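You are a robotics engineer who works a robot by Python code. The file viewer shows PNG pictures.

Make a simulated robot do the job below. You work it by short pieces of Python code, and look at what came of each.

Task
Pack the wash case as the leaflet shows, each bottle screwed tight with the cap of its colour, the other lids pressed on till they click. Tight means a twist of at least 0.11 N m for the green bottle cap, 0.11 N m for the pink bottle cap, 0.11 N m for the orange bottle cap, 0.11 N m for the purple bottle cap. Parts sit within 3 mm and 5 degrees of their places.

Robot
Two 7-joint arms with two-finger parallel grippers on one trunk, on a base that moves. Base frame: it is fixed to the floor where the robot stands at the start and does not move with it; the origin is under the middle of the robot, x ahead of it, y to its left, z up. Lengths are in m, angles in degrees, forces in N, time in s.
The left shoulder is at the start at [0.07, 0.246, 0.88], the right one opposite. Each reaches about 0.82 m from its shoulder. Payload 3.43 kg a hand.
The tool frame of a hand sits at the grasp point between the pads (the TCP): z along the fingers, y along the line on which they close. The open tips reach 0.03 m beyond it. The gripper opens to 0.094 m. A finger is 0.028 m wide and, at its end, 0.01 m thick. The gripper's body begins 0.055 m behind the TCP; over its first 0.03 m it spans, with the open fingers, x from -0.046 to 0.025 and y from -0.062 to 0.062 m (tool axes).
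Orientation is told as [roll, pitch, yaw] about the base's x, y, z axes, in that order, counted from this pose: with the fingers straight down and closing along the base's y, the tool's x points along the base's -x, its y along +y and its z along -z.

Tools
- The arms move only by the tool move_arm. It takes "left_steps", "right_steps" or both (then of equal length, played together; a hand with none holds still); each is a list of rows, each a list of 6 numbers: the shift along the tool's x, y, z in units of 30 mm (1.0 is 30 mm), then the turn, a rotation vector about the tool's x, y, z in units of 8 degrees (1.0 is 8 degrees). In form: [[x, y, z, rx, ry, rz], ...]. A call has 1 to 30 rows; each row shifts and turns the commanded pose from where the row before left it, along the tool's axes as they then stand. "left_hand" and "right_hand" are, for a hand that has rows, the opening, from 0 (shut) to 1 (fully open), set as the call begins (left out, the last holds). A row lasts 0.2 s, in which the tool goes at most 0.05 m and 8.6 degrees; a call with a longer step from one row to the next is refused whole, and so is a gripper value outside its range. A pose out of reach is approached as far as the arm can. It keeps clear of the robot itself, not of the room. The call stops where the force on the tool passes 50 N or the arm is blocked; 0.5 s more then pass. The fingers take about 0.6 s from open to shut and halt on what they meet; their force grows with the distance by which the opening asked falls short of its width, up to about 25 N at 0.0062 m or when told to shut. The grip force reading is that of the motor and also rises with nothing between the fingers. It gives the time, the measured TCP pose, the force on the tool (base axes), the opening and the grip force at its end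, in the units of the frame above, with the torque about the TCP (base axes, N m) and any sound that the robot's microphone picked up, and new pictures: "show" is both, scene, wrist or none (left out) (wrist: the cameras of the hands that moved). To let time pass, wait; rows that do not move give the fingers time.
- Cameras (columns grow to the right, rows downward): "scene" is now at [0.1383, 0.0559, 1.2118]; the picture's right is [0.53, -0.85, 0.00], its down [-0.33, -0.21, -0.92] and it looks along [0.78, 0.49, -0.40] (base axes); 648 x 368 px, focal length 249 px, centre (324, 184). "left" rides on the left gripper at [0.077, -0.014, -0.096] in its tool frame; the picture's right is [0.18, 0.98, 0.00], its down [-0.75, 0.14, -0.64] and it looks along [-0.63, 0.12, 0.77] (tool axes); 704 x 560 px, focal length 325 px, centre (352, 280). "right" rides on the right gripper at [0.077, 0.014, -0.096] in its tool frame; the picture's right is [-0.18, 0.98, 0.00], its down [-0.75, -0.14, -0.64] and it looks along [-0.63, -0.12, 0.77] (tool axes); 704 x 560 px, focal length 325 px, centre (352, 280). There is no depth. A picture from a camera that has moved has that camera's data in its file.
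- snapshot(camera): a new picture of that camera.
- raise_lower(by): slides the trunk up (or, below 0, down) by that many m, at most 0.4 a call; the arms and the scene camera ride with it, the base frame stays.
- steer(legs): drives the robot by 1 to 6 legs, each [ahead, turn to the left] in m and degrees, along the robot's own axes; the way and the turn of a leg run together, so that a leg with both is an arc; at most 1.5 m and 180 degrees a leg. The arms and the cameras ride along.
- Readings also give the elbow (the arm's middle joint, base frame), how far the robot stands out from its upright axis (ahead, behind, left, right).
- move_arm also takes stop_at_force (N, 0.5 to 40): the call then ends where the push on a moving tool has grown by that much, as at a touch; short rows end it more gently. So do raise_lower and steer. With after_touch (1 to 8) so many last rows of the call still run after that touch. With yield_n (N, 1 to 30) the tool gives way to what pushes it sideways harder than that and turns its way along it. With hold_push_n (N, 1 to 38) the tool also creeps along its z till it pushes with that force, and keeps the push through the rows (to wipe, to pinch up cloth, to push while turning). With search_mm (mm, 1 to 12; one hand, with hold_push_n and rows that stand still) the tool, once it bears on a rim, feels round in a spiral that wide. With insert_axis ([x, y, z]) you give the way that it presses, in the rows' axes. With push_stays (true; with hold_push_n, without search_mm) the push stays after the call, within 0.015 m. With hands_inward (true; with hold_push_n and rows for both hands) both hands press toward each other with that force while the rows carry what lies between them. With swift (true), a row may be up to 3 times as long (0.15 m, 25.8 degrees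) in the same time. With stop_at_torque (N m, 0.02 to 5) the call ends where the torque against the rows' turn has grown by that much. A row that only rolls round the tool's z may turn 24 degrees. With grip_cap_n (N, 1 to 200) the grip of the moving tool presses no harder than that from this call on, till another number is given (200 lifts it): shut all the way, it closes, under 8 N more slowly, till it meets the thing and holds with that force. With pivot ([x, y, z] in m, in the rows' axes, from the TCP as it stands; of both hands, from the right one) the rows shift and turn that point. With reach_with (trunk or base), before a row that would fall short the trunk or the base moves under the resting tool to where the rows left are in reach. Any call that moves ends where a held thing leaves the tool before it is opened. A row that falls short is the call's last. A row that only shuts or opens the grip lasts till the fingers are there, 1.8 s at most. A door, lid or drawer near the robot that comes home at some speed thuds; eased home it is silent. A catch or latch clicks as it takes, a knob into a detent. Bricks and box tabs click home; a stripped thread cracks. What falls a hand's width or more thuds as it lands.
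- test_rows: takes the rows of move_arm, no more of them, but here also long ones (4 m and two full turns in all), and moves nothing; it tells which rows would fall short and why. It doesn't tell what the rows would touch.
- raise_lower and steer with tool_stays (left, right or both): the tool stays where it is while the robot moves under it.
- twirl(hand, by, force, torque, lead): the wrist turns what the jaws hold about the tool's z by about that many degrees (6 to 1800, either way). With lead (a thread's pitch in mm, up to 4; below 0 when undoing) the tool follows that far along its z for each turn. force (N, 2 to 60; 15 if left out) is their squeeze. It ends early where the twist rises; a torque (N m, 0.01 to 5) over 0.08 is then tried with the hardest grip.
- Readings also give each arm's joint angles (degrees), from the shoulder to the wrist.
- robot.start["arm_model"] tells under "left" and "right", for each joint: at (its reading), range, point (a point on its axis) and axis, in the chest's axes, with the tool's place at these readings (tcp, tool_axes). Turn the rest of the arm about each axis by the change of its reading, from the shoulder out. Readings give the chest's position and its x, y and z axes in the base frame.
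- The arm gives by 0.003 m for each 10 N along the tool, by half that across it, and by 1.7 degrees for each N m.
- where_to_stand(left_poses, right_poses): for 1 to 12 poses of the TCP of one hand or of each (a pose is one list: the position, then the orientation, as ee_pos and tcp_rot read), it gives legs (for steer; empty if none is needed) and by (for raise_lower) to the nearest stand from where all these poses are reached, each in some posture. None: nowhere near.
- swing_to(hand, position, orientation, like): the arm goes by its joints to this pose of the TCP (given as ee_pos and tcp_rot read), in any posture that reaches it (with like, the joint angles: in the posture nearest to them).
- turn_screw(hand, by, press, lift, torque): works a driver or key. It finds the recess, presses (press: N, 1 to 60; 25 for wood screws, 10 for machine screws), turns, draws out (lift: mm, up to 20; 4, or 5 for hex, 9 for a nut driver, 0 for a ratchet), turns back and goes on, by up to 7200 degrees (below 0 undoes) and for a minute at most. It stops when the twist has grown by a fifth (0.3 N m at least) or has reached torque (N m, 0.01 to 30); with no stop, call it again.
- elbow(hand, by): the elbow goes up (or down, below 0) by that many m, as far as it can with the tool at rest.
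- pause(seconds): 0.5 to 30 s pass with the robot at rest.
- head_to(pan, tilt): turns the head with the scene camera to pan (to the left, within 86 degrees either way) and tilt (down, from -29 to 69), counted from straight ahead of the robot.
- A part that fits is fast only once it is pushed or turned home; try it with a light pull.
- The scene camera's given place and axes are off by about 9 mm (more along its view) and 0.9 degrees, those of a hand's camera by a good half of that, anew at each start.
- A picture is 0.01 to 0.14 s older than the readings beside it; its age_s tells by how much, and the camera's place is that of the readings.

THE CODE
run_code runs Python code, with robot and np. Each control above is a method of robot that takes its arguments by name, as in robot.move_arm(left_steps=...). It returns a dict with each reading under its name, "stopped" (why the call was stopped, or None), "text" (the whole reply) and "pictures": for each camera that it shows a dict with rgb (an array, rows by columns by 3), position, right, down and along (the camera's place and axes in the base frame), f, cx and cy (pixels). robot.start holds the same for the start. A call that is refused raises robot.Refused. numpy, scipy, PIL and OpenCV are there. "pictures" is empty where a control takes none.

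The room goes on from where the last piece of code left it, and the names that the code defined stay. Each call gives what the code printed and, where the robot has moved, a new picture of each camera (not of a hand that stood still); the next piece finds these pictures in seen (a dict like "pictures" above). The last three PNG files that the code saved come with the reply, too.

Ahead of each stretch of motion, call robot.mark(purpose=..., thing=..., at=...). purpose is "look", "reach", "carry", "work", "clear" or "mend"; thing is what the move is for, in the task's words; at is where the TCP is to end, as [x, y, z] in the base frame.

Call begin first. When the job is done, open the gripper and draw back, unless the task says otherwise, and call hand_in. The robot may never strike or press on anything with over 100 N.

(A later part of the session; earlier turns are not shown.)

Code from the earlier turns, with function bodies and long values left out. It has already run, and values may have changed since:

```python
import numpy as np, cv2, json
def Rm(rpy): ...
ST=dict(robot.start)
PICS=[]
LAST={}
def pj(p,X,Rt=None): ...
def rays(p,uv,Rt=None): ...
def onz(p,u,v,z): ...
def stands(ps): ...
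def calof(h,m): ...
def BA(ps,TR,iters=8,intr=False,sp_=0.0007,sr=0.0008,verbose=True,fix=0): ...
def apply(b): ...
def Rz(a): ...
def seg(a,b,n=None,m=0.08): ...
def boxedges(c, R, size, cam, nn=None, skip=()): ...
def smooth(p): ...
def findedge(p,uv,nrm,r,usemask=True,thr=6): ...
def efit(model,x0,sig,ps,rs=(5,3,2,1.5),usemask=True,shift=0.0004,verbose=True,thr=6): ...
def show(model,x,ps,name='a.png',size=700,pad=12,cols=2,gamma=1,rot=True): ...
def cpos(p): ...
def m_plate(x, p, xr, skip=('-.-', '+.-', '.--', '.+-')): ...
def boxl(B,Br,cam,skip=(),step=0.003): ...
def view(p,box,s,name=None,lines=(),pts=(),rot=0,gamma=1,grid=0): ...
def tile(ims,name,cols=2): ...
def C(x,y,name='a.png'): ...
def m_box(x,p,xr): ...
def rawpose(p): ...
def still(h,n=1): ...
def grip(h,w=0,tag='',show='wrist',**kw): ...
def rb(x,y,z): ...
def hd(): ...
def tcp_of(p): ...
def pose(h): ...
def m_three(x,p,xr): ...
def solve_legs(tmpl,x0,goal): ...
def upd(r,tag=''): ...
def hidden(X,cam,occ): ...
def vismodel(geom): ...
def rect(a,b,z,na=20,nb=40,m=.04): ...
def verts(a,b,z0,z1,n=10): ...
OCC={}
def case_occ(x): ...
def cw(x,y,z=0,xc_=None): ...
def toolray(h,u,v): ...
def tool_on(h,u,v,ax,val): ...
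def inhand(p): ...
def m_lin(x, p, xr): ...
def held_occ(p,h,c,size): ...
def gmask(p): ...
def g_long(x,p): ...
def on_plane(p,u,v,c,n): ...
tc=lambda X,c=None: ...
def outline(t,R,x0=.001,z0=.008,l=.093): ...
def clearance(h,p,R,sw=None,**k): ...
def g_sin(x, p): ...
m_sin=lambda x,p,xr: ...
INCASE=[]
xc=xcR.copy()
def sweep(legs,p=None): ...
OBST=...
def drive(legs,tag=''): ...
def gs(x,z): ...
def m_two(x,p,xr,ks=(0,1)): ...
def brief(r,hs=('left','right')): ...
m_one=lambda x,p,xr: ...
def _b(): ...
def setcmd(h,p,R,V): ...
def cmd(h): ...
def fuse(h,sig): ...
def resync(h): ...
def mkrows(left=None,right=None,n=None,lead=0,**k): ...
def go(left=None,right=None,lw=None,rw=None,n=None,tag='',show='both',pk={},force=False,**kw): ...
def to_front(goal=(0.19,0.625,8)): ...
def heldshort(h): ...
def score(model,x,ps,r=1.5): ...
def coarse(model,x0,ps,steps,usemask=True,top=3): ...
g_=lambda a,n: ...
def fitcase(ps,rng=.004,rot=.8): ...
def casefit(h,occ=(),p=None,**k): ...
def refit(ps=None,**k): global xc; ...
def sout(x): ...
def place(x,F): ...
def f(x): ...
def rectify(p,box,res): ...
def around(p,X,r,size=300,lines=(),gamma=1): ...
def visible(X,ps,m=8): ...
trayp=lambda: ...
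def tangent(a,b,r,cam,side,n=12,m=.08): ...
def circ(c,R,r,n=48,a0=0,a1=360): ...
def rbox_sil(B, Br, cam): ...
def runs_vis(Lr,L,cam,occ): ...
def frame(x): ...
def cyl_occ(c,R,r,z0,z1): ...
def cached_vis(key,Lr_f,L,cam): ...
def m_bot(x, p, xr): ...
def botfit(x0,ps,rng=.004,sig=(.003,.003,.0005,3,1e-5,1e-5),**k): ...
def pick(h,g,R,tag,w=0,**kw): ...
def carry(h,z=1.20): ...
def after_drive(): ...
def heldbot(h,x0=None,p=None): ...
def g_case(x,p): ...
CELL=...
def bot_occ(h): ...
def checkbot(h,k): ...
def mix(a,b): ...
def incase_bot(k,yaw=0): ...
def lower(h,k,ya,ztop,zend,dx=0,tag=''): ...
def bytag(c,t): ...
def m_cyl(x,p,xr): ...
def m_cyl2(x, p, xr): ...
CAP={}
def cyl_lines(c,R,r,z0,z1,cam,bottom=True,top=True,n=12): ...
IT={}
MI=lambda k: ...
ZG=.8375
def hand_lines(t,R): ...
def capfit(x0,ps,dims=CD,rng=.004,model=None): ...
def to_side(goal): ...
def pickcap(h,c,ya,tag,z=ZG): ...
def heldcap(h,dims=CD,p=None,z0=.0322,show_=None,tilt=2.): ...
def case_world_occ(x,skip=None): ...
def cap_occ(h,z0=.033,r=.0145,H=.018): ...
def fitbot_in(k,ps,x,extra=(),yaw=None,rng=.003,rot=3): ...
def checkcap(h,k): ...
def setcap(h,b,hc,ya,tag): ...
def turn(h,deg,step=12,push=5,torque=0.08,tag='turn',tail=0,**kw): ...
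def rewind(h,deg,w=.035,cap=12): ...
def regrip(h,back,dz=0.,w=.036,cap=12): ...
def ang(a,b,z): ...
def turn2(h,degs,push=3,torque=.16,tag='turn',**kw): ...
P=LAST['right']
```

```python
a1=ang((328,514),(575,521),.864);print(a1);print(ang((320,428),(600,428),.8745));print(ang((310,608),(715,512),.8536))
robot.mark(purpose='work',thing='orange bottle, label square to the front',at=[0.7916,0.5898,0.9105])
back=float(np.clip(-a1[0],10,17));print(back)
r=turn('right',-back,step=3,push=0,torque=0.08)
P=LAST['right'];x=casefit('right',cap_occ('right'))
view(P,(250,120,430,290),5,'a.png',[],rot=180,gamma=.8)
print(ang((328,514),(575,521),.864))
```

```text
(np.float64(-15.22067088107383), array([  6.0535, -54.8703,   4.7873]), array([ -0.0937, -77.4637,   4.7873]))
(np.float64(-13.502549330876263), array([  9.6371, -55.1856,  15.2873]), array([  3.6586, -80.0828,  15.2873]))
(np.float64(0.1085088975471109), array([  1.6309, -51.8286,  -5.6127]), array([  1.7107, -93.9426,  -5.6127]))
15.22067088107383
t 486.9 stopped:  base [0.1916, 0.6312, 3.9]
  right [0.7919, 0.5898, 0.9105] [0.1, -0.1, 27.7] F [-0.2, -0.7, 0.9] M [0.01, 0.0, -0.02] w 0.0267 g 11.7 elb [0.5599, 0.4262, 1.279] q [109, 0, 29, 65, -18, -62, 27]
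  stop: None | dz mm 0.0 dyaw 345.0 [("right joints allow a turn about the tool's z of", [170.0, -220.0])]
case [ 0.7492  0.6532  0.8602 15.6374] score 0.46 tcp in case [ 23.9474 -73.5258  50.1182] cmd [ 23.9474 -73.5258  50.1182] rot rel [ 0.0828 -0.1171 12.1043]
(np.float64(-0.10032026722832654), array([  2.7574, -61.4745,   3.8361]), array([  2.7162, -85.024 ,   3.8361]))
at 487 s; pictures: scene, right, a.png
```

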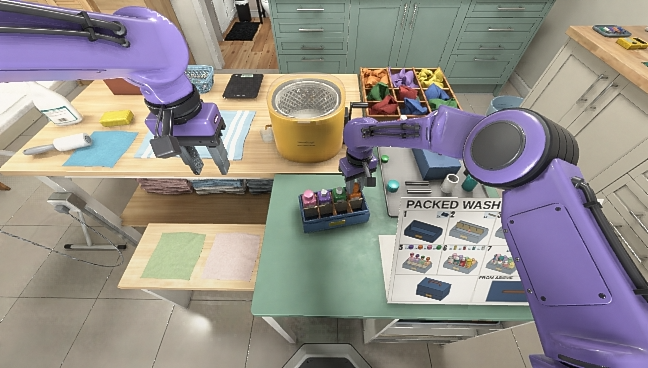

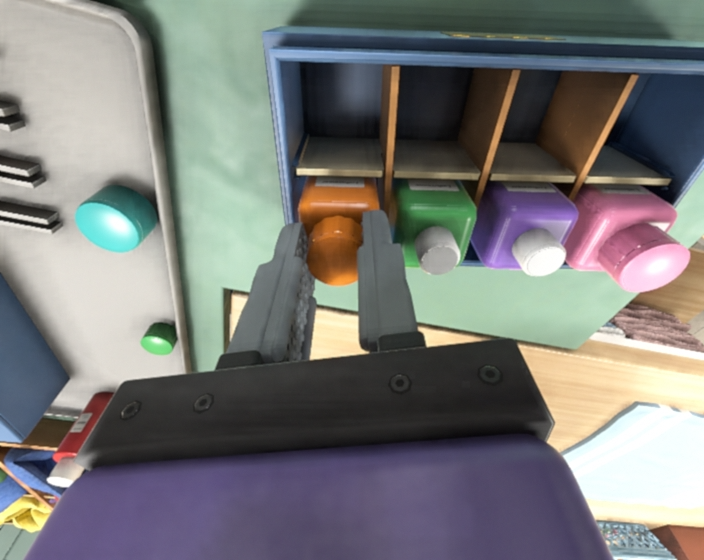

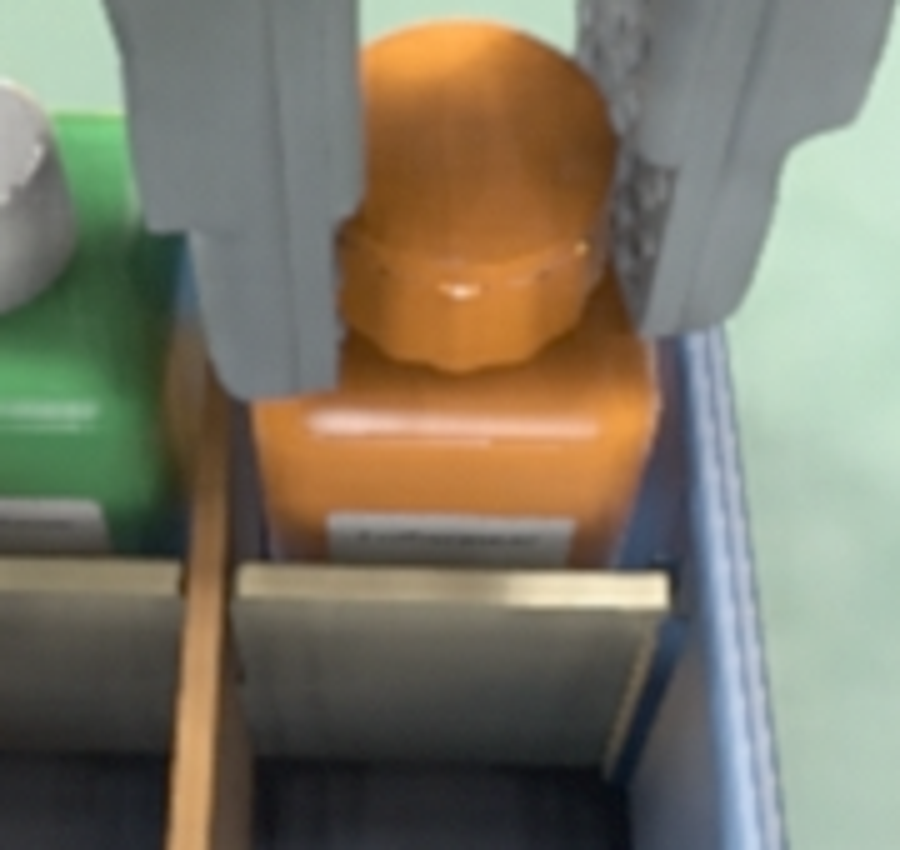

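```python
robot.mark(purpose='clear',thing='orange bottle cap',at=carry('right',1.17)[0].tolist())
grip('right',.040,'openorange',show='none',grip_cap_n=200)
t,R=pose('right')
r=go(right=[(t+[0,0,.06],R),(np.r_[.755,.555,1.13],[0,0,15]),carry('right',1.17)],tag='clearorange')
INCASE[5]=('cyl',np.array([.024,-.072,.026]),np.eye(3),(.014,.018));m_case=vismodel(g_case)
print(CAP,IT)
```

```text
t 487.5 stopped:  base [0.1916, 0.6312, 3.9]
  right [0.7919, 0.5881, 0.909] [0.2, -0.1, 27.8] F [-0.4, 0.7, 0.1] M [-0.02, 0.02, -0.01] w 0.0395 g 0.2 elb [0.5599, 0.4262, 1.279] q [109, 0, 29, 64, -18, -62, 27]
  extra {'right_mean force': [-0.16, -0.27, 0.34]}
t 490.2 stopped:  base [0.1916, 0.6312, 3.9]
  right [0.6549, 0.4601, 1.1679] [0.3, -0.2, 4.2] F [0.2, -0.7, 0.0] M [0.02, -0.03, -0.01] w 0.0395 g 0.0 elb [0.3783, 0.2982, 1.4651] q [166, 22, 21, 110, -6, -78, 51]
{'pink': array([ 1.1395,  0.4693,  0.8054,  0.    ,  0.    , -0.    ,  0.0139,  0.0172]), 'green': array([ 0.9874,  0.468 ,  0.805 ,  0.    , -0.    , -0.    ,  0.0138,  0.0172]), 'orange': array([ 1.0618,  0.3912,  0.8055,  0.    , -0.    , -0.    ,  0.0137,  0.017 ]), 'purple': array([ 1.1439,  0.305 ,  0.8051, -0.    ,  0.    , -0.    ,  0.0137,  0.017 ]), 'teal': array([ 0.859 ,  0.4492,  0.8046,  0.    , -0.    ,  0.    ,  0.0183,  0.0266])} {'red': array([ 1.1382,  0.3988,  0.8067, -0.    , -0.    , -0.    ,  0.0191,  0.0683,  0.0122,  0.0186]), 'yellow': array([1.117 , 0.1866, 0.8063, 0.    , 0.    , 0.    , 0.0195, 0.085 ]), 'teal': array([ 0.8795,  0.1915,  0.8067,  0.    ,  0.    , -0.    ,  0.0193,  0.0589,  0.0148,  0.0151]), 'tube': array([ 0.8676,  0.2653,  0.8066, -0.    ,  0.    ,  0.    ,  0.019 ,  0.0573])}
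at 490 s; pictures: scene, right
```

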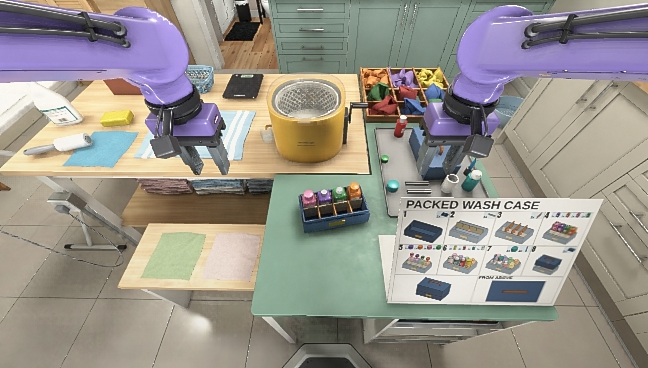

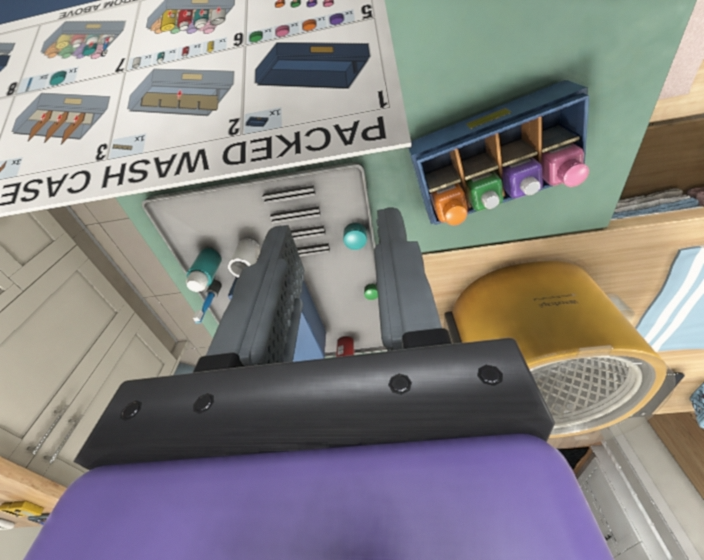

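```python
print(OBST[::max(1,len(OBST)//25)])
for base in [(1.03,-.235,68),(1.03,-.235,71),(1.03,-.235,74),(1.01,-.23,72),(1.05,-.24,74)]:
    out=[]
    for h,c,ya in(('left',CAP['green'],92),('right',CAP['purple'],187)):
        for z in(ZG,.92):
            try: out.append(clearance(h,np.r_[c[:2],z],[0,0,ya],sw=None,base=base))
            except Exception as e: out.append(str(e))
    print(base);[print('   ',o) for o in out]
for p in PICS:
    if p.get('tag') in('atpinkcap','atorangecap'): print(p['id'],p['tag'],p['base'],tcp_of(p)[0])
```

```text
[[ 0.48   0.06 ]
 [ 0.478  0.459]
 [ 0.485  0.3  ]
 [ 0.455  0.815]
 [ 0.53   0.6  ]
 [ 0.99   0.1  ]
 [ 1.05   0.065]
 [ 1.11   0.055]
 [ 0.7    0.075]
 [ 0.85   0.087]
 [-0.35   0.3  ]
 [-0.37   0.6  ]
 [-0.39  -0.33 ]
 [-0.43   0.94 ]]
(1.03, -0.235, 68)
    (np.float64(0.177), 'upper', 17, array([ 96.,  13.,  14.,  46.,  -4., -61.,  42.]), np.float64(0.0))
    (np.float64(0.19), 'upper', 17, array([110.,  14.,  12.,  57.,  -2., -64.,  45.]), np.float64(0.0))
    (np.float64(0.419), 'wrist', 27, array([ 89., -23.,  36.,  39., -25., -68., -52.]), np.float64(0.64))
    (np.float64(0.418), 'wrist', 27, array([105., -23.,  34.,  49., -12., -71., -51.]), np.float64(0.02))
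(1.03, -0.235, 71)
    (np.float64(0.17), 'upper', 17, array([ 92.,   8.,  15.,  38.,  -1., -65.,  43.]), np.float64(0.0))
    (np.float64(0.187), 'upper', 17, array([107.,  10.,  14.,  51.,  -1., -68.,  45.]), np.float64(0.0))
    (np.float64(0.417), 'wrist', 27, array([ 94., -23.,  28.,  45., -15., -64., -54.]), np.float64(0.0))
    (np.float64(0.418), 'wrist', 27, array([108., -19.,  34.,  55., -14., -68., -50.]), np.float64(0.0))
(1.03, -0.235, 74)
    (np.float64(0.161), 'upper', 17, array([ 86.,   3.,  16.,  26.,   2., -72.,  43.]), np.float64(0.0))
    (np.float64(0.181), 'upper', 17, array([103.,   5.,  16.,  43.,   1., -72.,  46.]), np.float64(0.0))
    (np.float64(0.417), 'wrist', 27, array([ 97., -18.,  28.,  52., -18., -60., -52.]), np.float64(0.0))
    (np.float64(0.418), 'wrist', 27, array([110., -15.,  34.,  61., -16., -65., -49.]), np.float64(0.0))
(1.01, -0.23, 72)
    (np.float64(0.155), 'upper', 17, array([ 90.,   4.,  16.,  34.,  -0., -68.,  45.]), np.float64(0.0))
    (np.float64(0.172), 'upper', 17, array([105.,   6.,  15.,  47.,   0., -70.,  47.]), np.float64(0.0))
    (np.float64(0.417), 'wrist', 27, array([ 97., -18.,  28.,  52., -18., -60., -54.]), np.float64(0.0))
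    (np.float64(0.418), 'wrist', 27, array([110., -14.,  34.,  62., -16., -65., -51.]), np.float64(0.0))
(1.05, -0.24, 74)
    (np.float64(0.174), 'upper', 17, array([ 87.,   5.,  16.,  27.,   2., -72.,  41.]), np.float64(0.0))
    (np.float64(0.193), 'upper', 17, array([103.,   7.,  15.,  43.,   1., -72.,  44.]), np.float64(0.0))
    (np.float64(0.417), 'wrist', 27, array([ 95., -21.,  28.,  46., -16., -63., -51.]), np.float64(0.0))
    (np.float64(0.418), 'wrist', 27, array([108., -18.,  34.,  57., -14., -67., -48.]), np.float64(0.0))
163 atpinkcap [1.0878, -0.2649, 57.3] [1.1381 0.4693 0.8452]
164 atpinkcap [1.0878, -0.2649, 57.3] [1.1372 0.4696 0.8384]
172 atorangecap [1.0875, -0.2649, 109.0] [1.0591 0.3927 0.8377]
at 490 s; pictures: none, as the robot has not moved
```

```python
xc[:4]=[.7495,.6520,.8596,15.7]
robot.mark(purpose='reach',thing='green and purple bottle caps',at=[0.987,0.468,0.93])
r=to_side((1.025,-.232,70.5));after_drive()
for h,c,ya in(('left',CAP['green'],92),('right',CAP['purple'],187)): print(clearance(h,np.r_[c[:2],ZG],[0,0,ya]))
print(pose('left')[0],pose('right')[0])
```

```text
legs [[0.0, -129.9], [0.33, 36.0], [0.321, 0.0], [0.566, 98.0], [0.153, 0.0]] clear 0.321 [0.455 0.815] ymin -0.329 boiler 0.057
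t 505.2 stopped:  base [0.665, -0.2797, 11.0]
  extra {'cut short': 'leg 4'}
['cut short: leg 4']
legs [[0.363, -6.905], [0.0, 66.405]] clear 0.298 [1.05  0.065] ymin -0.276 boiler 1.068
t 510.6 stopped:  base [1.0248, -0.2332, 68.9]
(np.float64(0.171), 'upper', 17, array([ 96.,  11.,  15.,  45.,  -4., -62.,  43.]), np.float64(0.0))
(np.float64(0.418), 'wrist', 27, array([ 92., -23.,  31.,  42., -19., -66., -53.]), np.float64(0.29))
[0.9845 0.2644 1.1709] [1.3772 0.1104 1.1689]
at 511 s; pictures: scene, right, left
```

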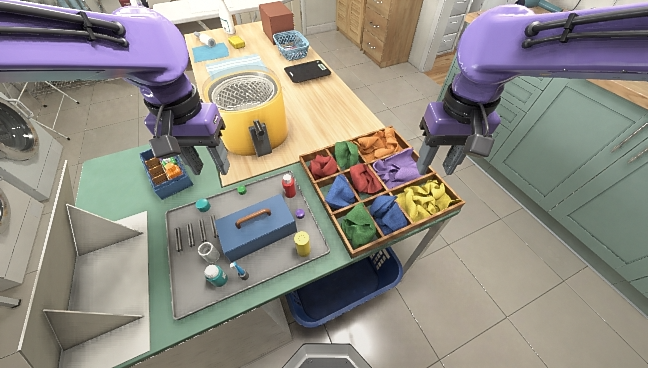

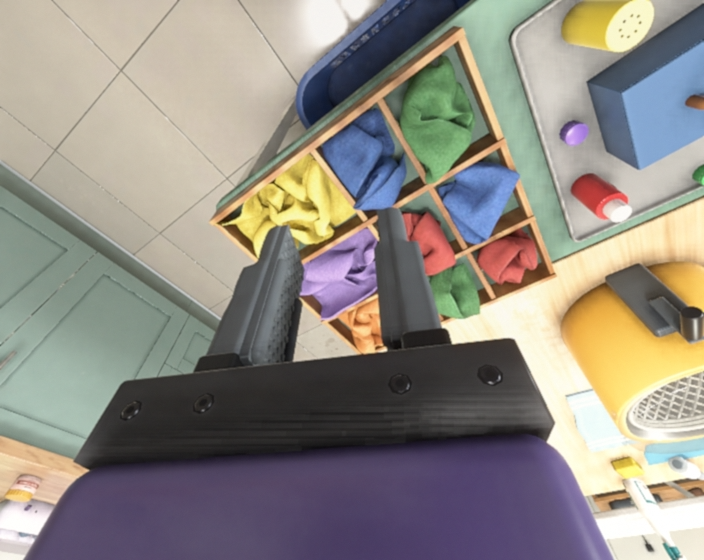

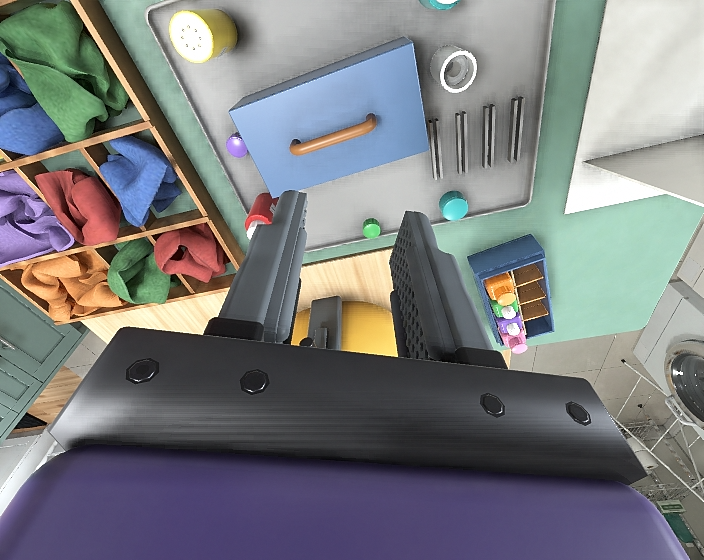

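```python
g1=np.r_[CAP['green'][:2],.895];g2=np.r_[CAP['purple'][:2],.895]
L=[(g1+[0,-.02,.10],[0,0,88]),(g1,[0,0,92])];Rr=[(g2+[.02,-.015,.12],[0,0,172]),(g2,[0,0,187])]
print(robot.test_rows(**mkrows(L+[(np.r_[g1[:2],ZG],)],Rr+[(np.r_[g2[:2],ZG],)]))['text'])
robot.mark(purpose='reach',thing='green and purple bottle caps',at=g1.tolist())
r=go(left=L,right=Rr,lw=.038,rw=.040,tag='precaps')
cg=capfit(CAP['green'],[LAST['left']]);cp=capfit(CAP['purple'],[LAST['right']])
tile([around(LAST[h],c[:3]+[0,0,.008],.05,600,[pj(LAST[h],l) for l in m_cyl(c,LAST[h],c)]) for h,c in(('left',cg),('right',cp))],'a.png')
```

```text
every row is in reach
t 514.9 stopped:  base [1.0248, -0.2332, 68.9]
  left [0.9885, 0.4681, 0.8957] [-0.1, 0.1, 91.8] F [0.5, 0.3, -0.2] M [0.02, 0.01, 0.02] w 0.0375 g 0.0 elb [0.8836, 0.1991, 1.2586] q [106, 9, 8, 53, 5, -63, 41]
  right [1.1418, 0.3058, 0.8928] [-0.2, 0.1, -173.0] F [-0.1, 0.4, -0.6] M [0.04, 0.01, -0.02] w 0.0395 g 0.0 elb [1.2863, 0.0309, 1.2167] q [95, -15, 50, 49, -35, -76, -43]
cyl [0.9882 0.4679 0.8047] score 0.79
cyl [1.1437 0.3049 0.8044] score 0.78
at 515 s; pictures: scene, right, left, a.png
```

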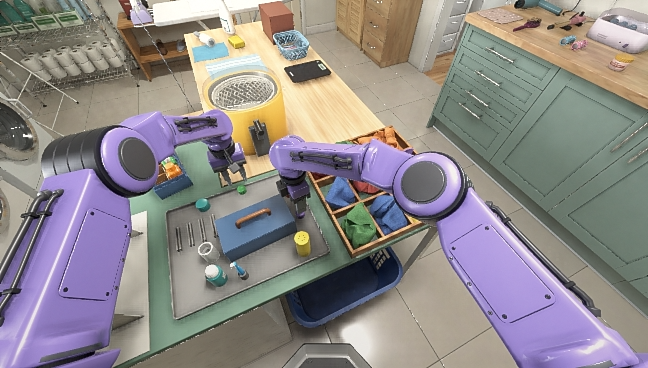

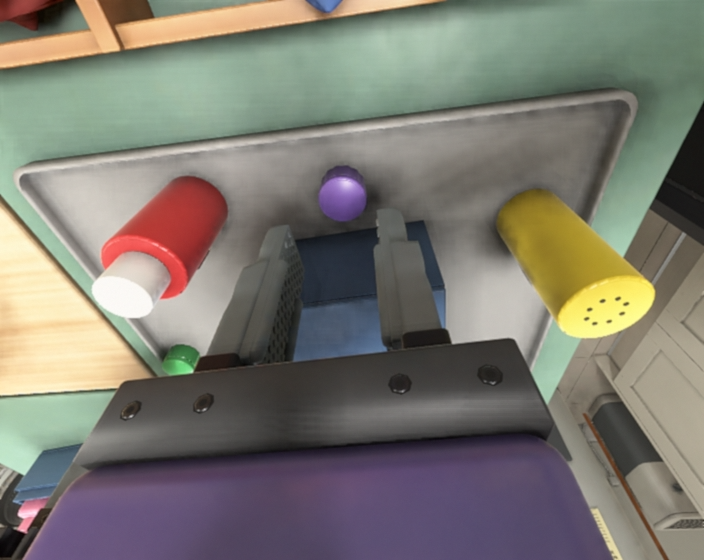

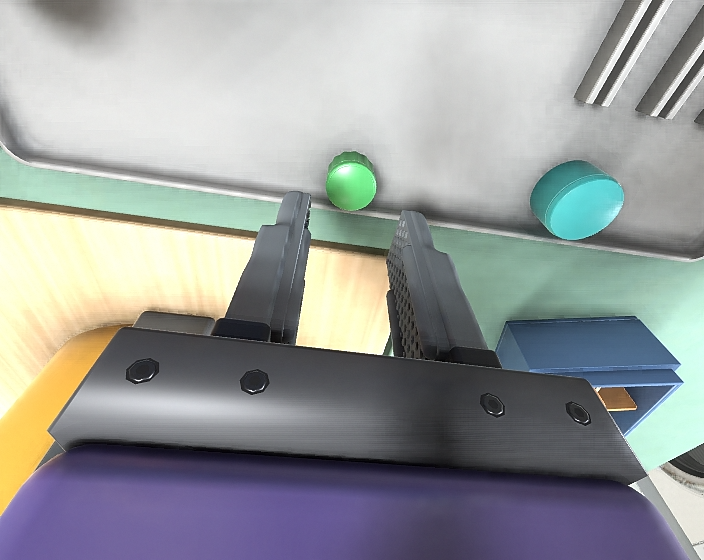

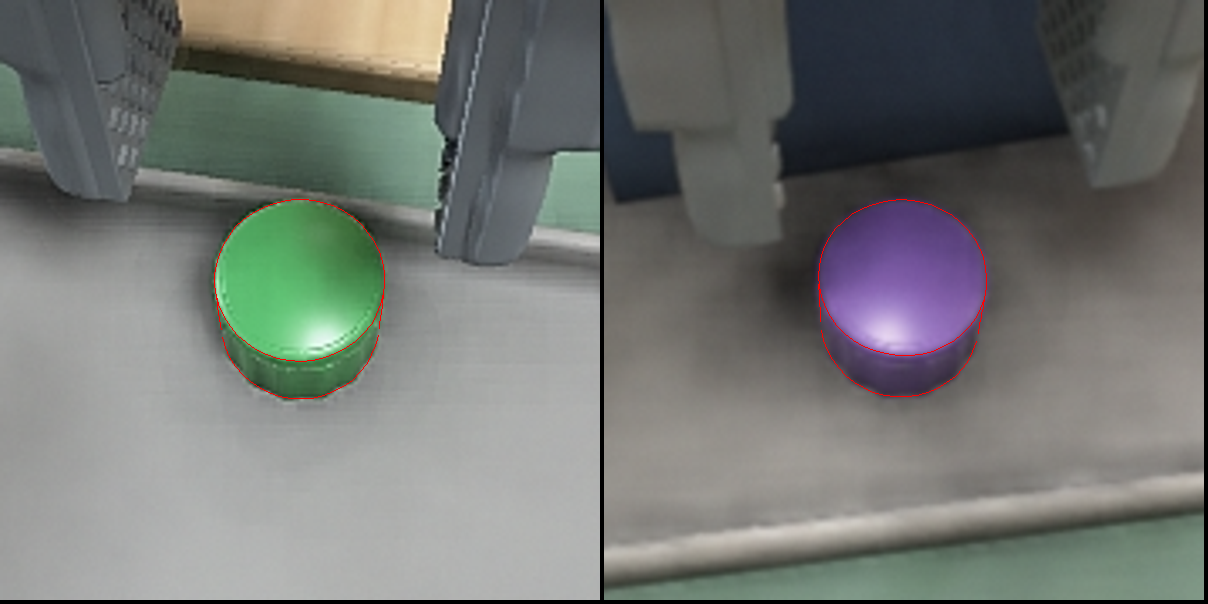

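```python
print([onz(*C(*q),.812) for q in((170,185),(420,220),(900,545))])
print(cmd('left')[0],cmd('right')[0])
G1=np.r_[cg[:2],ZG];G2=np.r_[cp[:2],ZG]
robot.mark(purpose='reach',thing='green and purple bottle caps',at=G1.tolist())
r=go(left=[(G1,[0,0,92])],right=[(G2,[0,0,187])],tag='atcaps',show='wrist',pk=dict(dp=.008),stop_at_force=5)
if not r['stopped']:
    r=upd(robot.move_arm(**still('left'),**still('right'),left_hand=0,right_hand=0,show='wrist',grip_cap_n=200),'gripcaps');brief(r)
    tile([heldcap(h)[1] for h in('left','right')],'a.png')
```

```text
[array([0.9603, 0.4843, 0.812 ]), array([1.0058, 0.4872, 0.812 ]), array([1.1824, 0.3017, 0.812 ])]
[0.9877 0.4681 0.8952] [1.1434 0.3053 0.8946]
t 517.9 stopped: stopped in row 9 (left hand): the force on the tool changed by as much as was asked; the c base [1.0248, -0.2332, 68.9]
  left [0.9882, 0.4698, 0.8453] [0.0, 0.1, 91.8] F [0.1, 0.6, 0.6] M [0.05, 0.01, 0.0] w 0.0375 g 0.2 elb [0.892, 0.2032, 1.2165] q [97, 8, 8, 45, 5, -62, 40]
  right [1.1436, 0.3044, 0.8455] [0.1, 0.1, -173.0] F [0.8, 0.1, 0.4] M [-0.01, -0.02, -0.03] w 0.0395 g 0.1 elb [1.2797, 0.0306, 1.1765] q [87, -17, 49, 42, -39, -74, -46]
at 518 s; pictures: scene, right, left
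```

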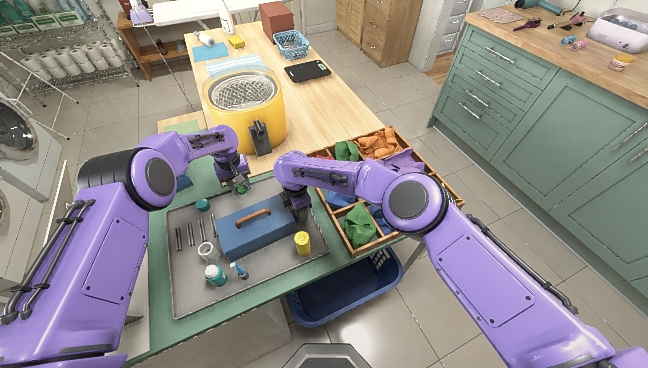

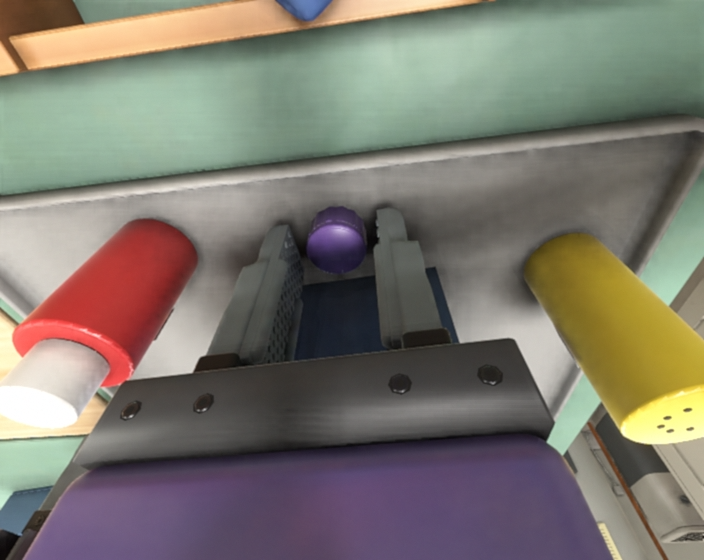

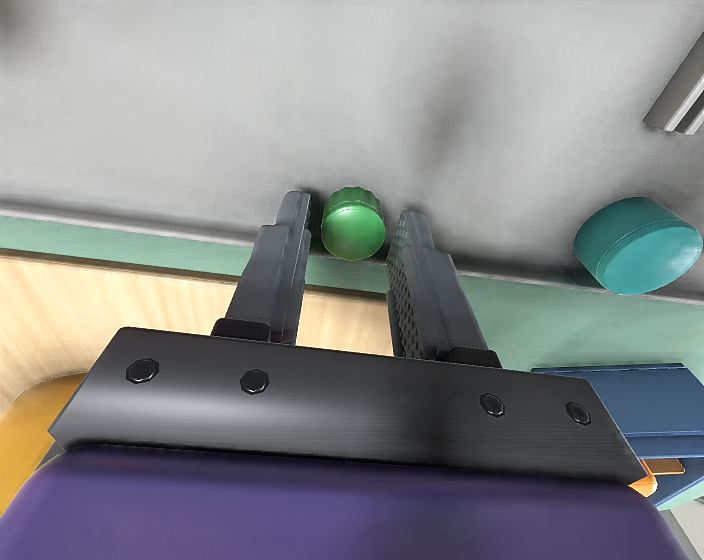

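```python
P=LAST['left'];print([onz(P,u,v,.8153) for u,v in((200,233),(480,268),(560,279))])
robot.mark(purpose='mend',thing='green bottle cap',at=[cg[0],.4658,ZG])
G1=np.r_[cg[0],.4658,ZG]
r=go(left=[(np.r_[G1[:2],.847],[0,0,93.5]),(G1,[0,0,93.5])],right=[(G2,[0,0,187])],tag='atcaps',show='wrist',pk=dict(dp=.004,blend=0),stop_at_force=5)
if not r['stopped']:
    robot.mark(purpose='reach',thing='green and purple bottle caps',at=G1.tolist())
    r=upd(robot.move_arm(**still('left'),**still('right'),left_hand=0,right_hand=0,show='wrist',grip_cap_n=200),'gripcaps');brief(r)
    tile([heldcap(h)[1] for h in('left','right')],'a.png')
```

```text
[array([1.0536, 0.4862, 0.8153]), array([0.9209, 0.4777, 0.8153]), array([0.8778, 0.4756, 0.8153])]
t 519.4 stopped:  base [1.0248, -0.2332, 68.9]
  left [0.9878, 0.4659, 0.835] [-0.1, 0.1, 93.5] F [0.1, 0.3, 0.9] M [-0.01, 0.02, 0.0] w 0.0375 g 0.1 elb [0.8931, 0.2047, 1.2119] q [97, 8, 8, 46, 6, -60, 41]
  right [1.1444, 0.3058, 0.8367] [0.1, 0.1, -173.1] F [0.1, 0.1, -0.7] M [0.0, 0.03, 0.03] w 0.0395 g 0.0 elb [1.2726, 0.0293, 1.1697] q [86, -18, 49, 40, -39, -74, -46]
t 519.9 stopped:  base [1.0248, -0.2332, 68.9]
  left [0.9878, 0.4661, 0.8348] [-0.1, 0.1, 93.5] F [-0.5, 0.4, -0.6] M [-0.01, -0.01, 0.0] w 0.0271 g 25.3 elb [0.8931, 0.2047, 1.2119] q [97, 8, 8, 46, 6, -60, 41]
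  right [1.1441, 0.3039, 0.837] [0.1, 0.1, -173.1] F [-0.4, 0.3, 0.9] M [0.0, -0.02, 0.0] w 0.0265 g 25.0 elb [1.2726, 0.0293, 1.1697] q [86, -18, 49, 40, -39, -73, -46]
  extra {'left_mean force': [0.3, -0.06, 0.09], 'right_mean force': [-0.16, 0.15, 0.14]}
left in hand [ -0.0029   0.0006   0.0331  -0.     180.1691   1.005 ] score 0.32
right in hand [ -0.0007  -0.0003   0.0336   0.     179.8456   0.9629] score 0.32
at 520 s; pictures: scene, right, left, a.png
```

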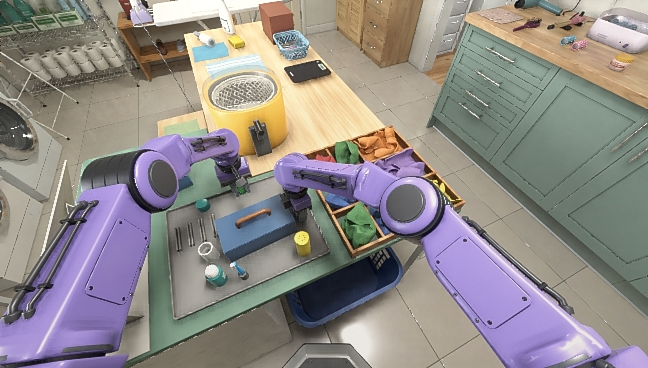

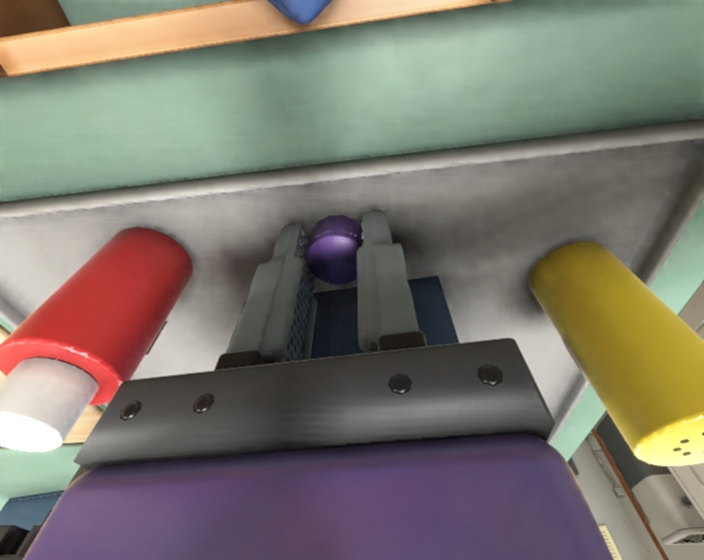

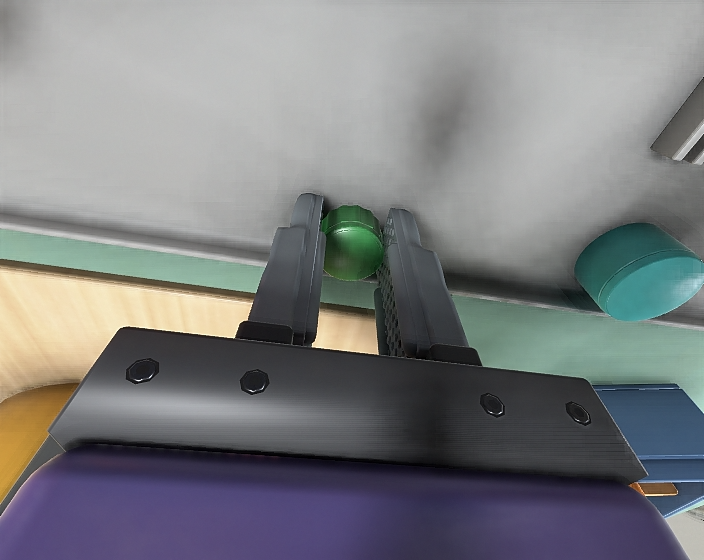

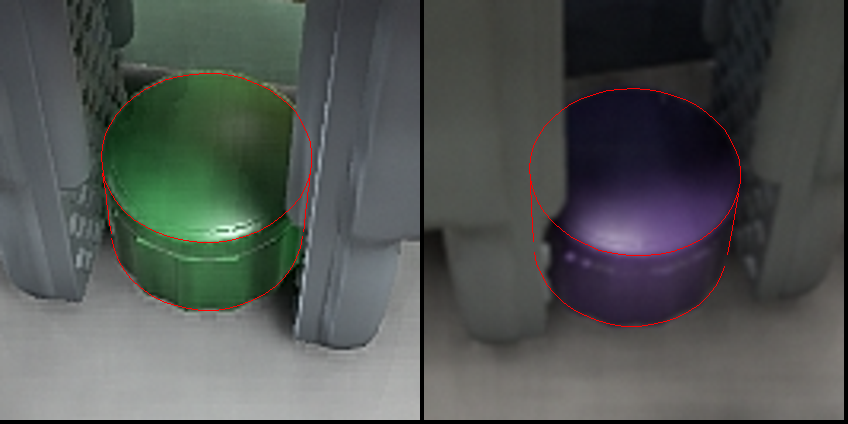

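```python
robot.mark(purpose='carry',thing='green and purple bottle caps',at=[0.779,0.635,0.95])
L=[(G1+[0,-.003,.11],[0,0,93.5]),(G1+[0,-.08,.26],[0,0,80]),carry('left',1.17)]
Rr=[(G2+[0,0,.11],[0,0,184]),(G2+[.08,-.05,.25],[0,0,130]),carry('right',1.17)]
r=go(left=L,right=Rr,tag='liftcaps')
tile([heldcap(h)[1] for h in('left','right')],'a.png')
def to_front(goal=(0.19,0.625,8),a0=186):
    h=hd()
    drive(solve_legs(lambda x:[[0,x[0]-h],[x[1],0],[.52,90-x[0]],[x[2],0]],[190,.55,.4],[0.10,0.40,90]),'way')
    return drive(solve_legs(lambda x:[[x[0],0],[x[1],x[2]]],[.1,.17,-82],goal),'front')
legs=solve_legs(lambda x:[[0,x[0]-hd()],[x[1],0],[.52,90-x[0]],[x[2],0]],[190,.55,.4],[0.10,0.40,90]); print(legs,sweep(legs))
```

```text
t 524.5 stopped:  base [1.0248, -0.2332, 68.9]
  left [0.9818, 0.263, 1.17] [0.1, -0.2, 69.0] F [0.0, -0.5, -0.1] M [0.02, 0.01, 0.0] w 0.0271 g 25.0 elb [0.7819, 0.0176, 1.4788] q [170, 16, 14, 110, 1, -76, 42]
  right [1.3745, 0.1149, 1.1696] [0.1, 0.1, 68.8] F [-0.9, 0.7, 0.7] M [0.0, 0.01, 0.02] w 0.0265 g 24.6 elb [1.4043, -0.2039, 1.4668] q [165, 21, 22, 109, -5, -79, 51]
left in hand [ -0.0025   0.0004   0.032   -0.     179.8632  -0.1682] score 0.36
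right in hand [ -0.0008  -0.0001   0.0333   0.     179.8601   0.0332] score 0.31
[[0.0, 121.09942422048701], [0.5838850099095835, 0.0], [0.52, -99.99942422048701], [0.441077752452876, 0.0]] [('lh', np.float64(0.053)), ('rh', np.float64(0.283)), ('le', np.float64(0.05)), ('re', np.float64(0.642))]
at 525 s; pictures: scene, right, left, a.png
```

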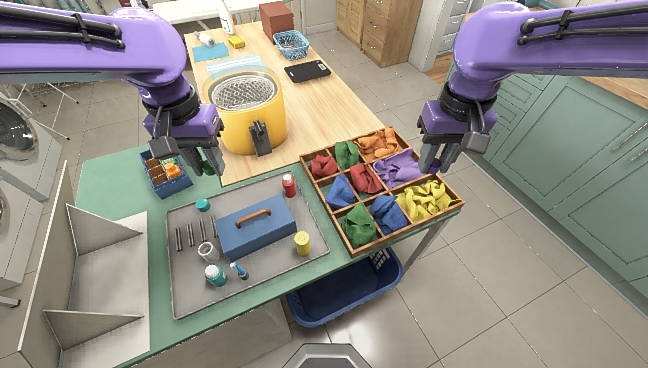

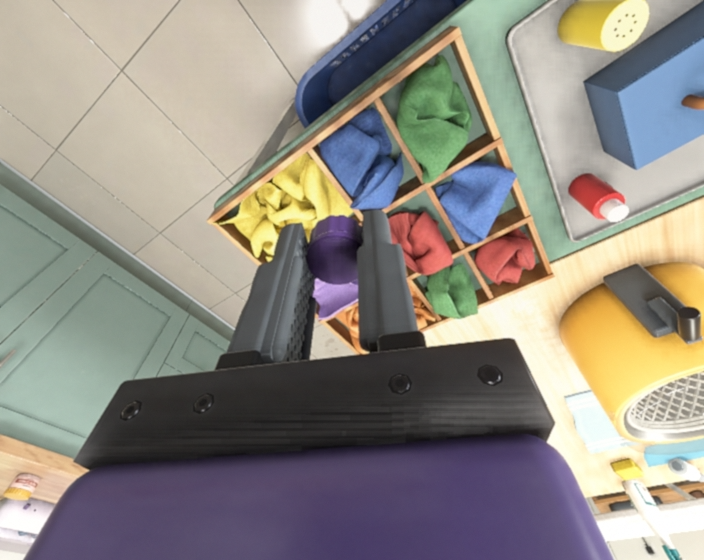

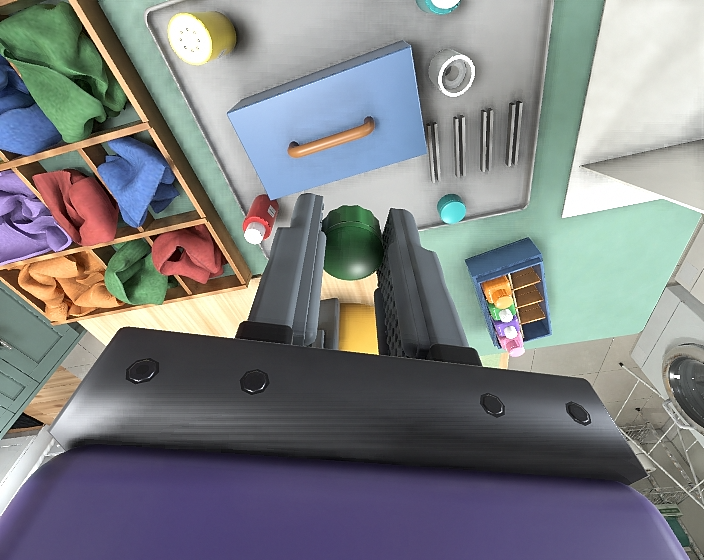

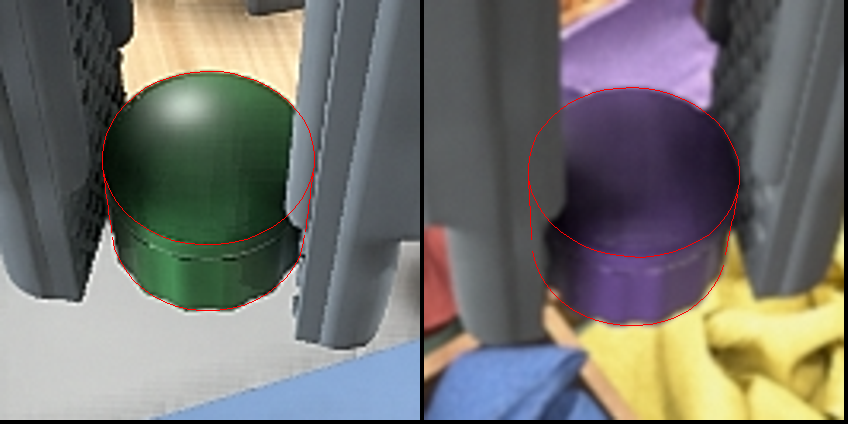

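```python
def to_front(goal=(0.19,0.625,8),a0=187):
    h=hd()
    drive(solve_legs(lambda x:[[0,a0-h],[x[0],0],[.52,90-a0],[x[1],0]],[.55,.4],[0.10,0.40,90]),'way')
    return drive(solve_legs(lambda x:[[x[0],0],[x[1],x[2]]],[.1,.17,-82],goal),'front')
r=to_front((.19,.632,0));after_drive()
tile([heldcap(h)[1] for h in('left','right')],'a.png')
OCC[LAST['left']['id']]=[];OCC[LAST['right']['id']]=[];refit()
for h,k,ys in(('left','green',(110,0,-110,-220)),('right','purple',(215,110,0,-110))):
    for ya in ys: print(h,ya,clearance(h,cw(*CELL[k],.049),[0,0,ya]))
```

```text
legs [[0.0, 118.1], [0.584, 0.0], [0.52, -97.0], [0.399, 0.0]] clear 0.299 [1.05  0.065] ymin -0.307 boiler 0.067
t 539.1 stopped:  base [0.1044, 0.3855, 89.9]
  extra {'cut short': 'leg 3'}
['cut short: leg 3']
legs [[0.161, 0.0], [0.134, -89.9]] clear 0.322 [0.455 0.815] ymin 0.394 boiler 0.765
t 544.4 stopped:  base [0.183, 0.6387, -0.2]
left in hand [ -0.0022   0.0003   0.0318   0.     180.1144   0.5699] score 0.35
right in hand [ -0.0003  -0.0002   0.0324   0.     179.979   -0.8074] score 0.3
case [ 0.7495  0.6501  0.8591 15.6301] score 0.62
left 110 (np.float64(0.119), 'hand', 20, array([105., -15.,  24.,  50.,  -5., -67., 163.]), np.float64(0.0))
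left 0 (np.float64(0.11), 'cam', 20, array([105., -15.,  24.,  50.,  -5., -67.,  53.]), np.float64(0.0))
left -110 (np.float64(0.119), 'wrist', 20, array([105., -15.,  24.,  50.,  -5., -67., -57.]), np.float64(0.0))
left -220 (np.float64(0.109), 'hand', 20, array([111., -23.,   6.,  57.,  23., -58., 172.]), np.float64(2.31))
right 215 (np.float64(0.085), 'fore', 27, array([113., -23.,  11.,  61.,  23., -52., 172.]), np.float64(4.56))
right 110 (np.float64(0.088), 'fore', 27, array([102., -18.,  31.,  45., -11., -71., -50.]), np.float64(0.0))
right 0 (np.float64(0.088), 'fore', 27, array([102., -18.,  31.,  45., -11., -72.,  60.]), np.float64(0.0))
right -110 (np.float64(0.088), 'fore', 27, array([102., -18.,  31.,  45., -11., -72., 170.]), np.float64(0.0))
at 544 s; pictures: scene, right, left, a.png
```

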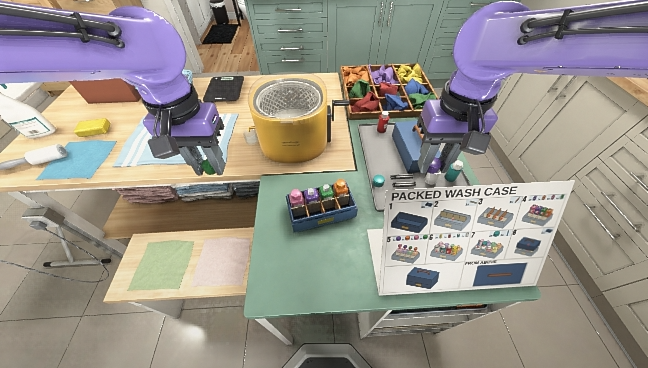

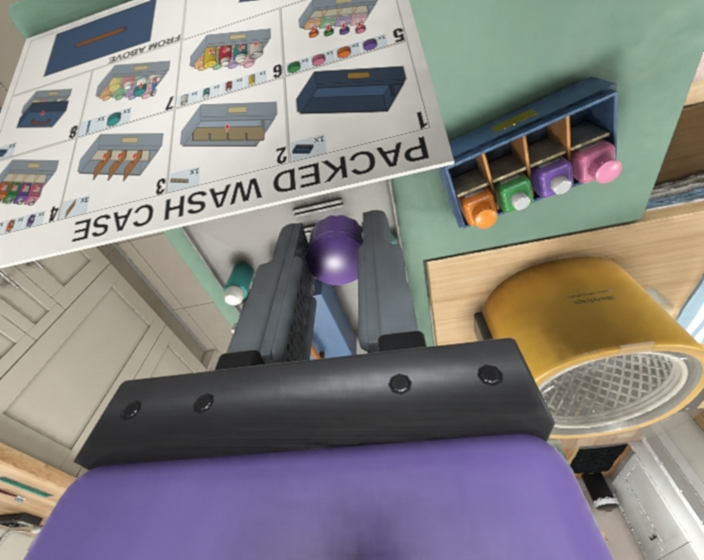

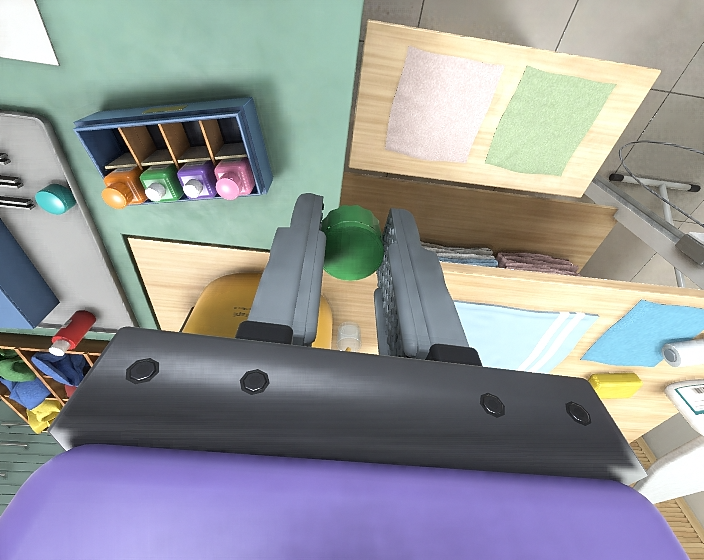

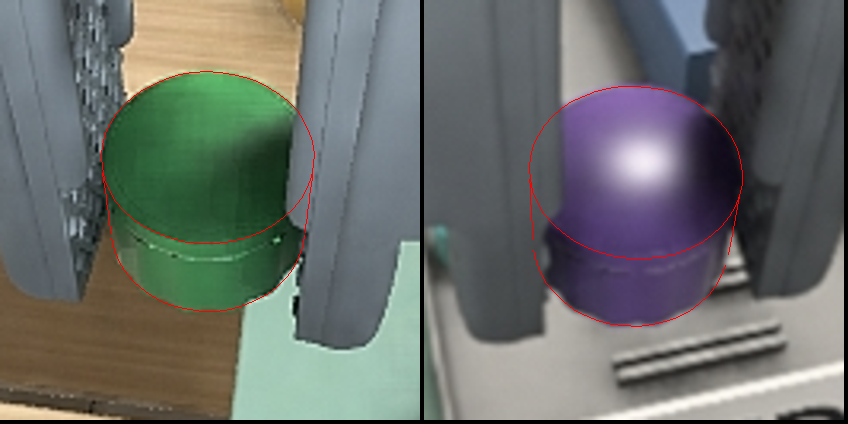

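```python
Q=inhand(LAST['left']);view(Q,(250,180,450,300),6,'a.png',[],rot=180,gamma=.7)
def onx(p,u,v,x):
    o,d=rays(p,[u,v]);return o+d*(x-o[0])/d[0]
for nm,(a,b) in dict(tip_in=(510,412),tip_out=(612,415),step_in=(638,292),step_out=(697,290),up_out=(778,10),l_tip_in=(238,365),l_tip_out=(150,355),l_step_in=(105,205),l_step_out=(55,190)).items():
    u,v=450-a/4-.5,300-b/4-.5;print(nm,np.round(onx(Q,u,v,.014)*1e3,1))
```

```text
tip_in [ 14.  -14.4  29.5]
tip_out [ 14.  -24.5  26.3]
step_in [ 14.  -23.9   3. ]
step_out [ 14.  -28.6   1.2]
up_out [ 14.  -27.9 -33.2]
l_tip_in [14.  14.4 29.4]
l_tip_out [14.  24.3 30.6]
l_step_in [14.  24.2  2.5]
l_step_out [14.  28.7  1.3]
at 544 s; pictures: a.png
```

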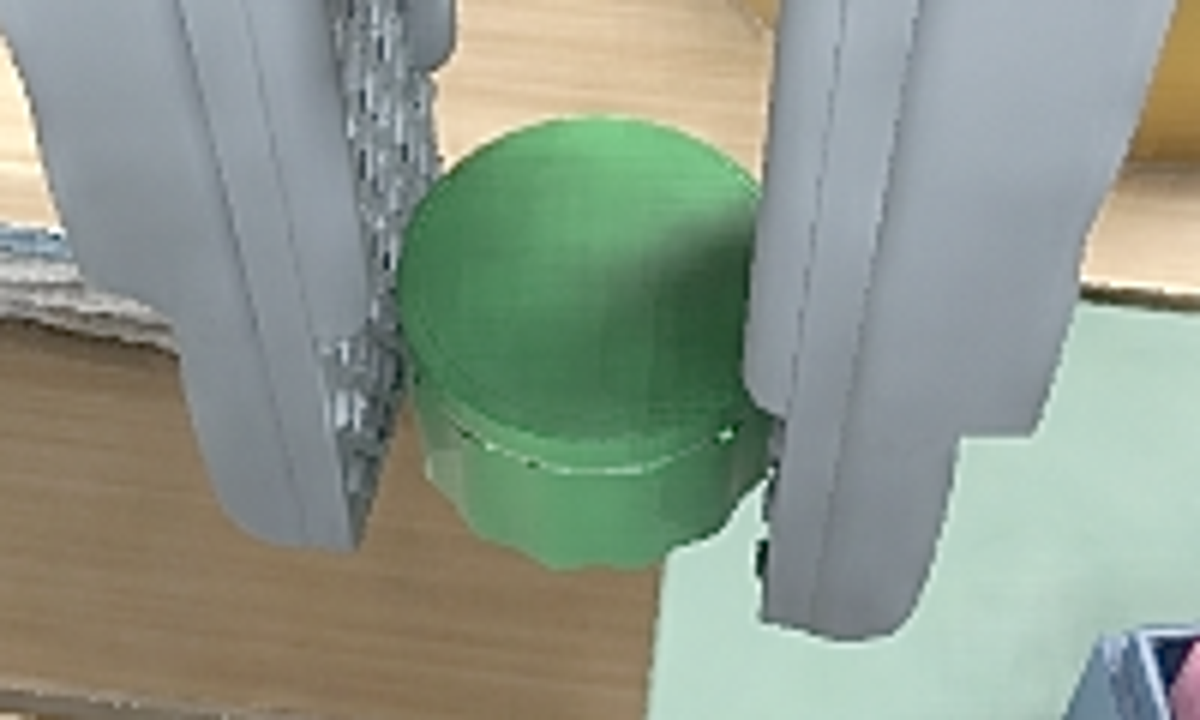

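```python
ya=104;hg=cw(*CELL['green'],.088)-Rm([0,0,ya])@[-.0023,.0003,0]
robot.mark(purpose='carry',thing='green bottle cap',at=hg.tolist())
r=go(left=[(hg+[-.01,.03,.08],[0,0,80]),(hg,[0,0,ya])],tag='hovergreencap')
hc,x,b=checkcap('left','green')
```

```text
t 548.1 stopped:  base [0.1829, 0.6387, -0.2]
  left [0.7801, 0.6306, 0.9465] [-0.1, -0.2, 104.0] F [-0.4, -0.1, -0.2] M [0.0, -0.01, -0.02] w 0.0271 g 24.6 elb [0.5124, 0.7702, 1.2853] q [113, -20, 16, 54, 10, -68, 152]
left in hand [ -0.0022   0.0005   0.0316  -0.     180.0412   0.9923] score 0.34
case [ 0.7505  0.6513  0.8596 15.8242] score 0.43 tcp in case [ 22.9815 -27.4462  86.6961] cmd [ 22.9053 -27.4845  87.2784] rot rel [-0.1533 -0.1111 88.1028]
green rel cell mm [ 0.57   -1.338   1.2193] yaw 0.5 score 0.77
cap rim - neck top (case axes) mm [-1.922   0.4296 23.5914]  cmd-pose [-0.0763 -0.0384  0.5823]
at 548 s; pictures: scene, left, a.png
```

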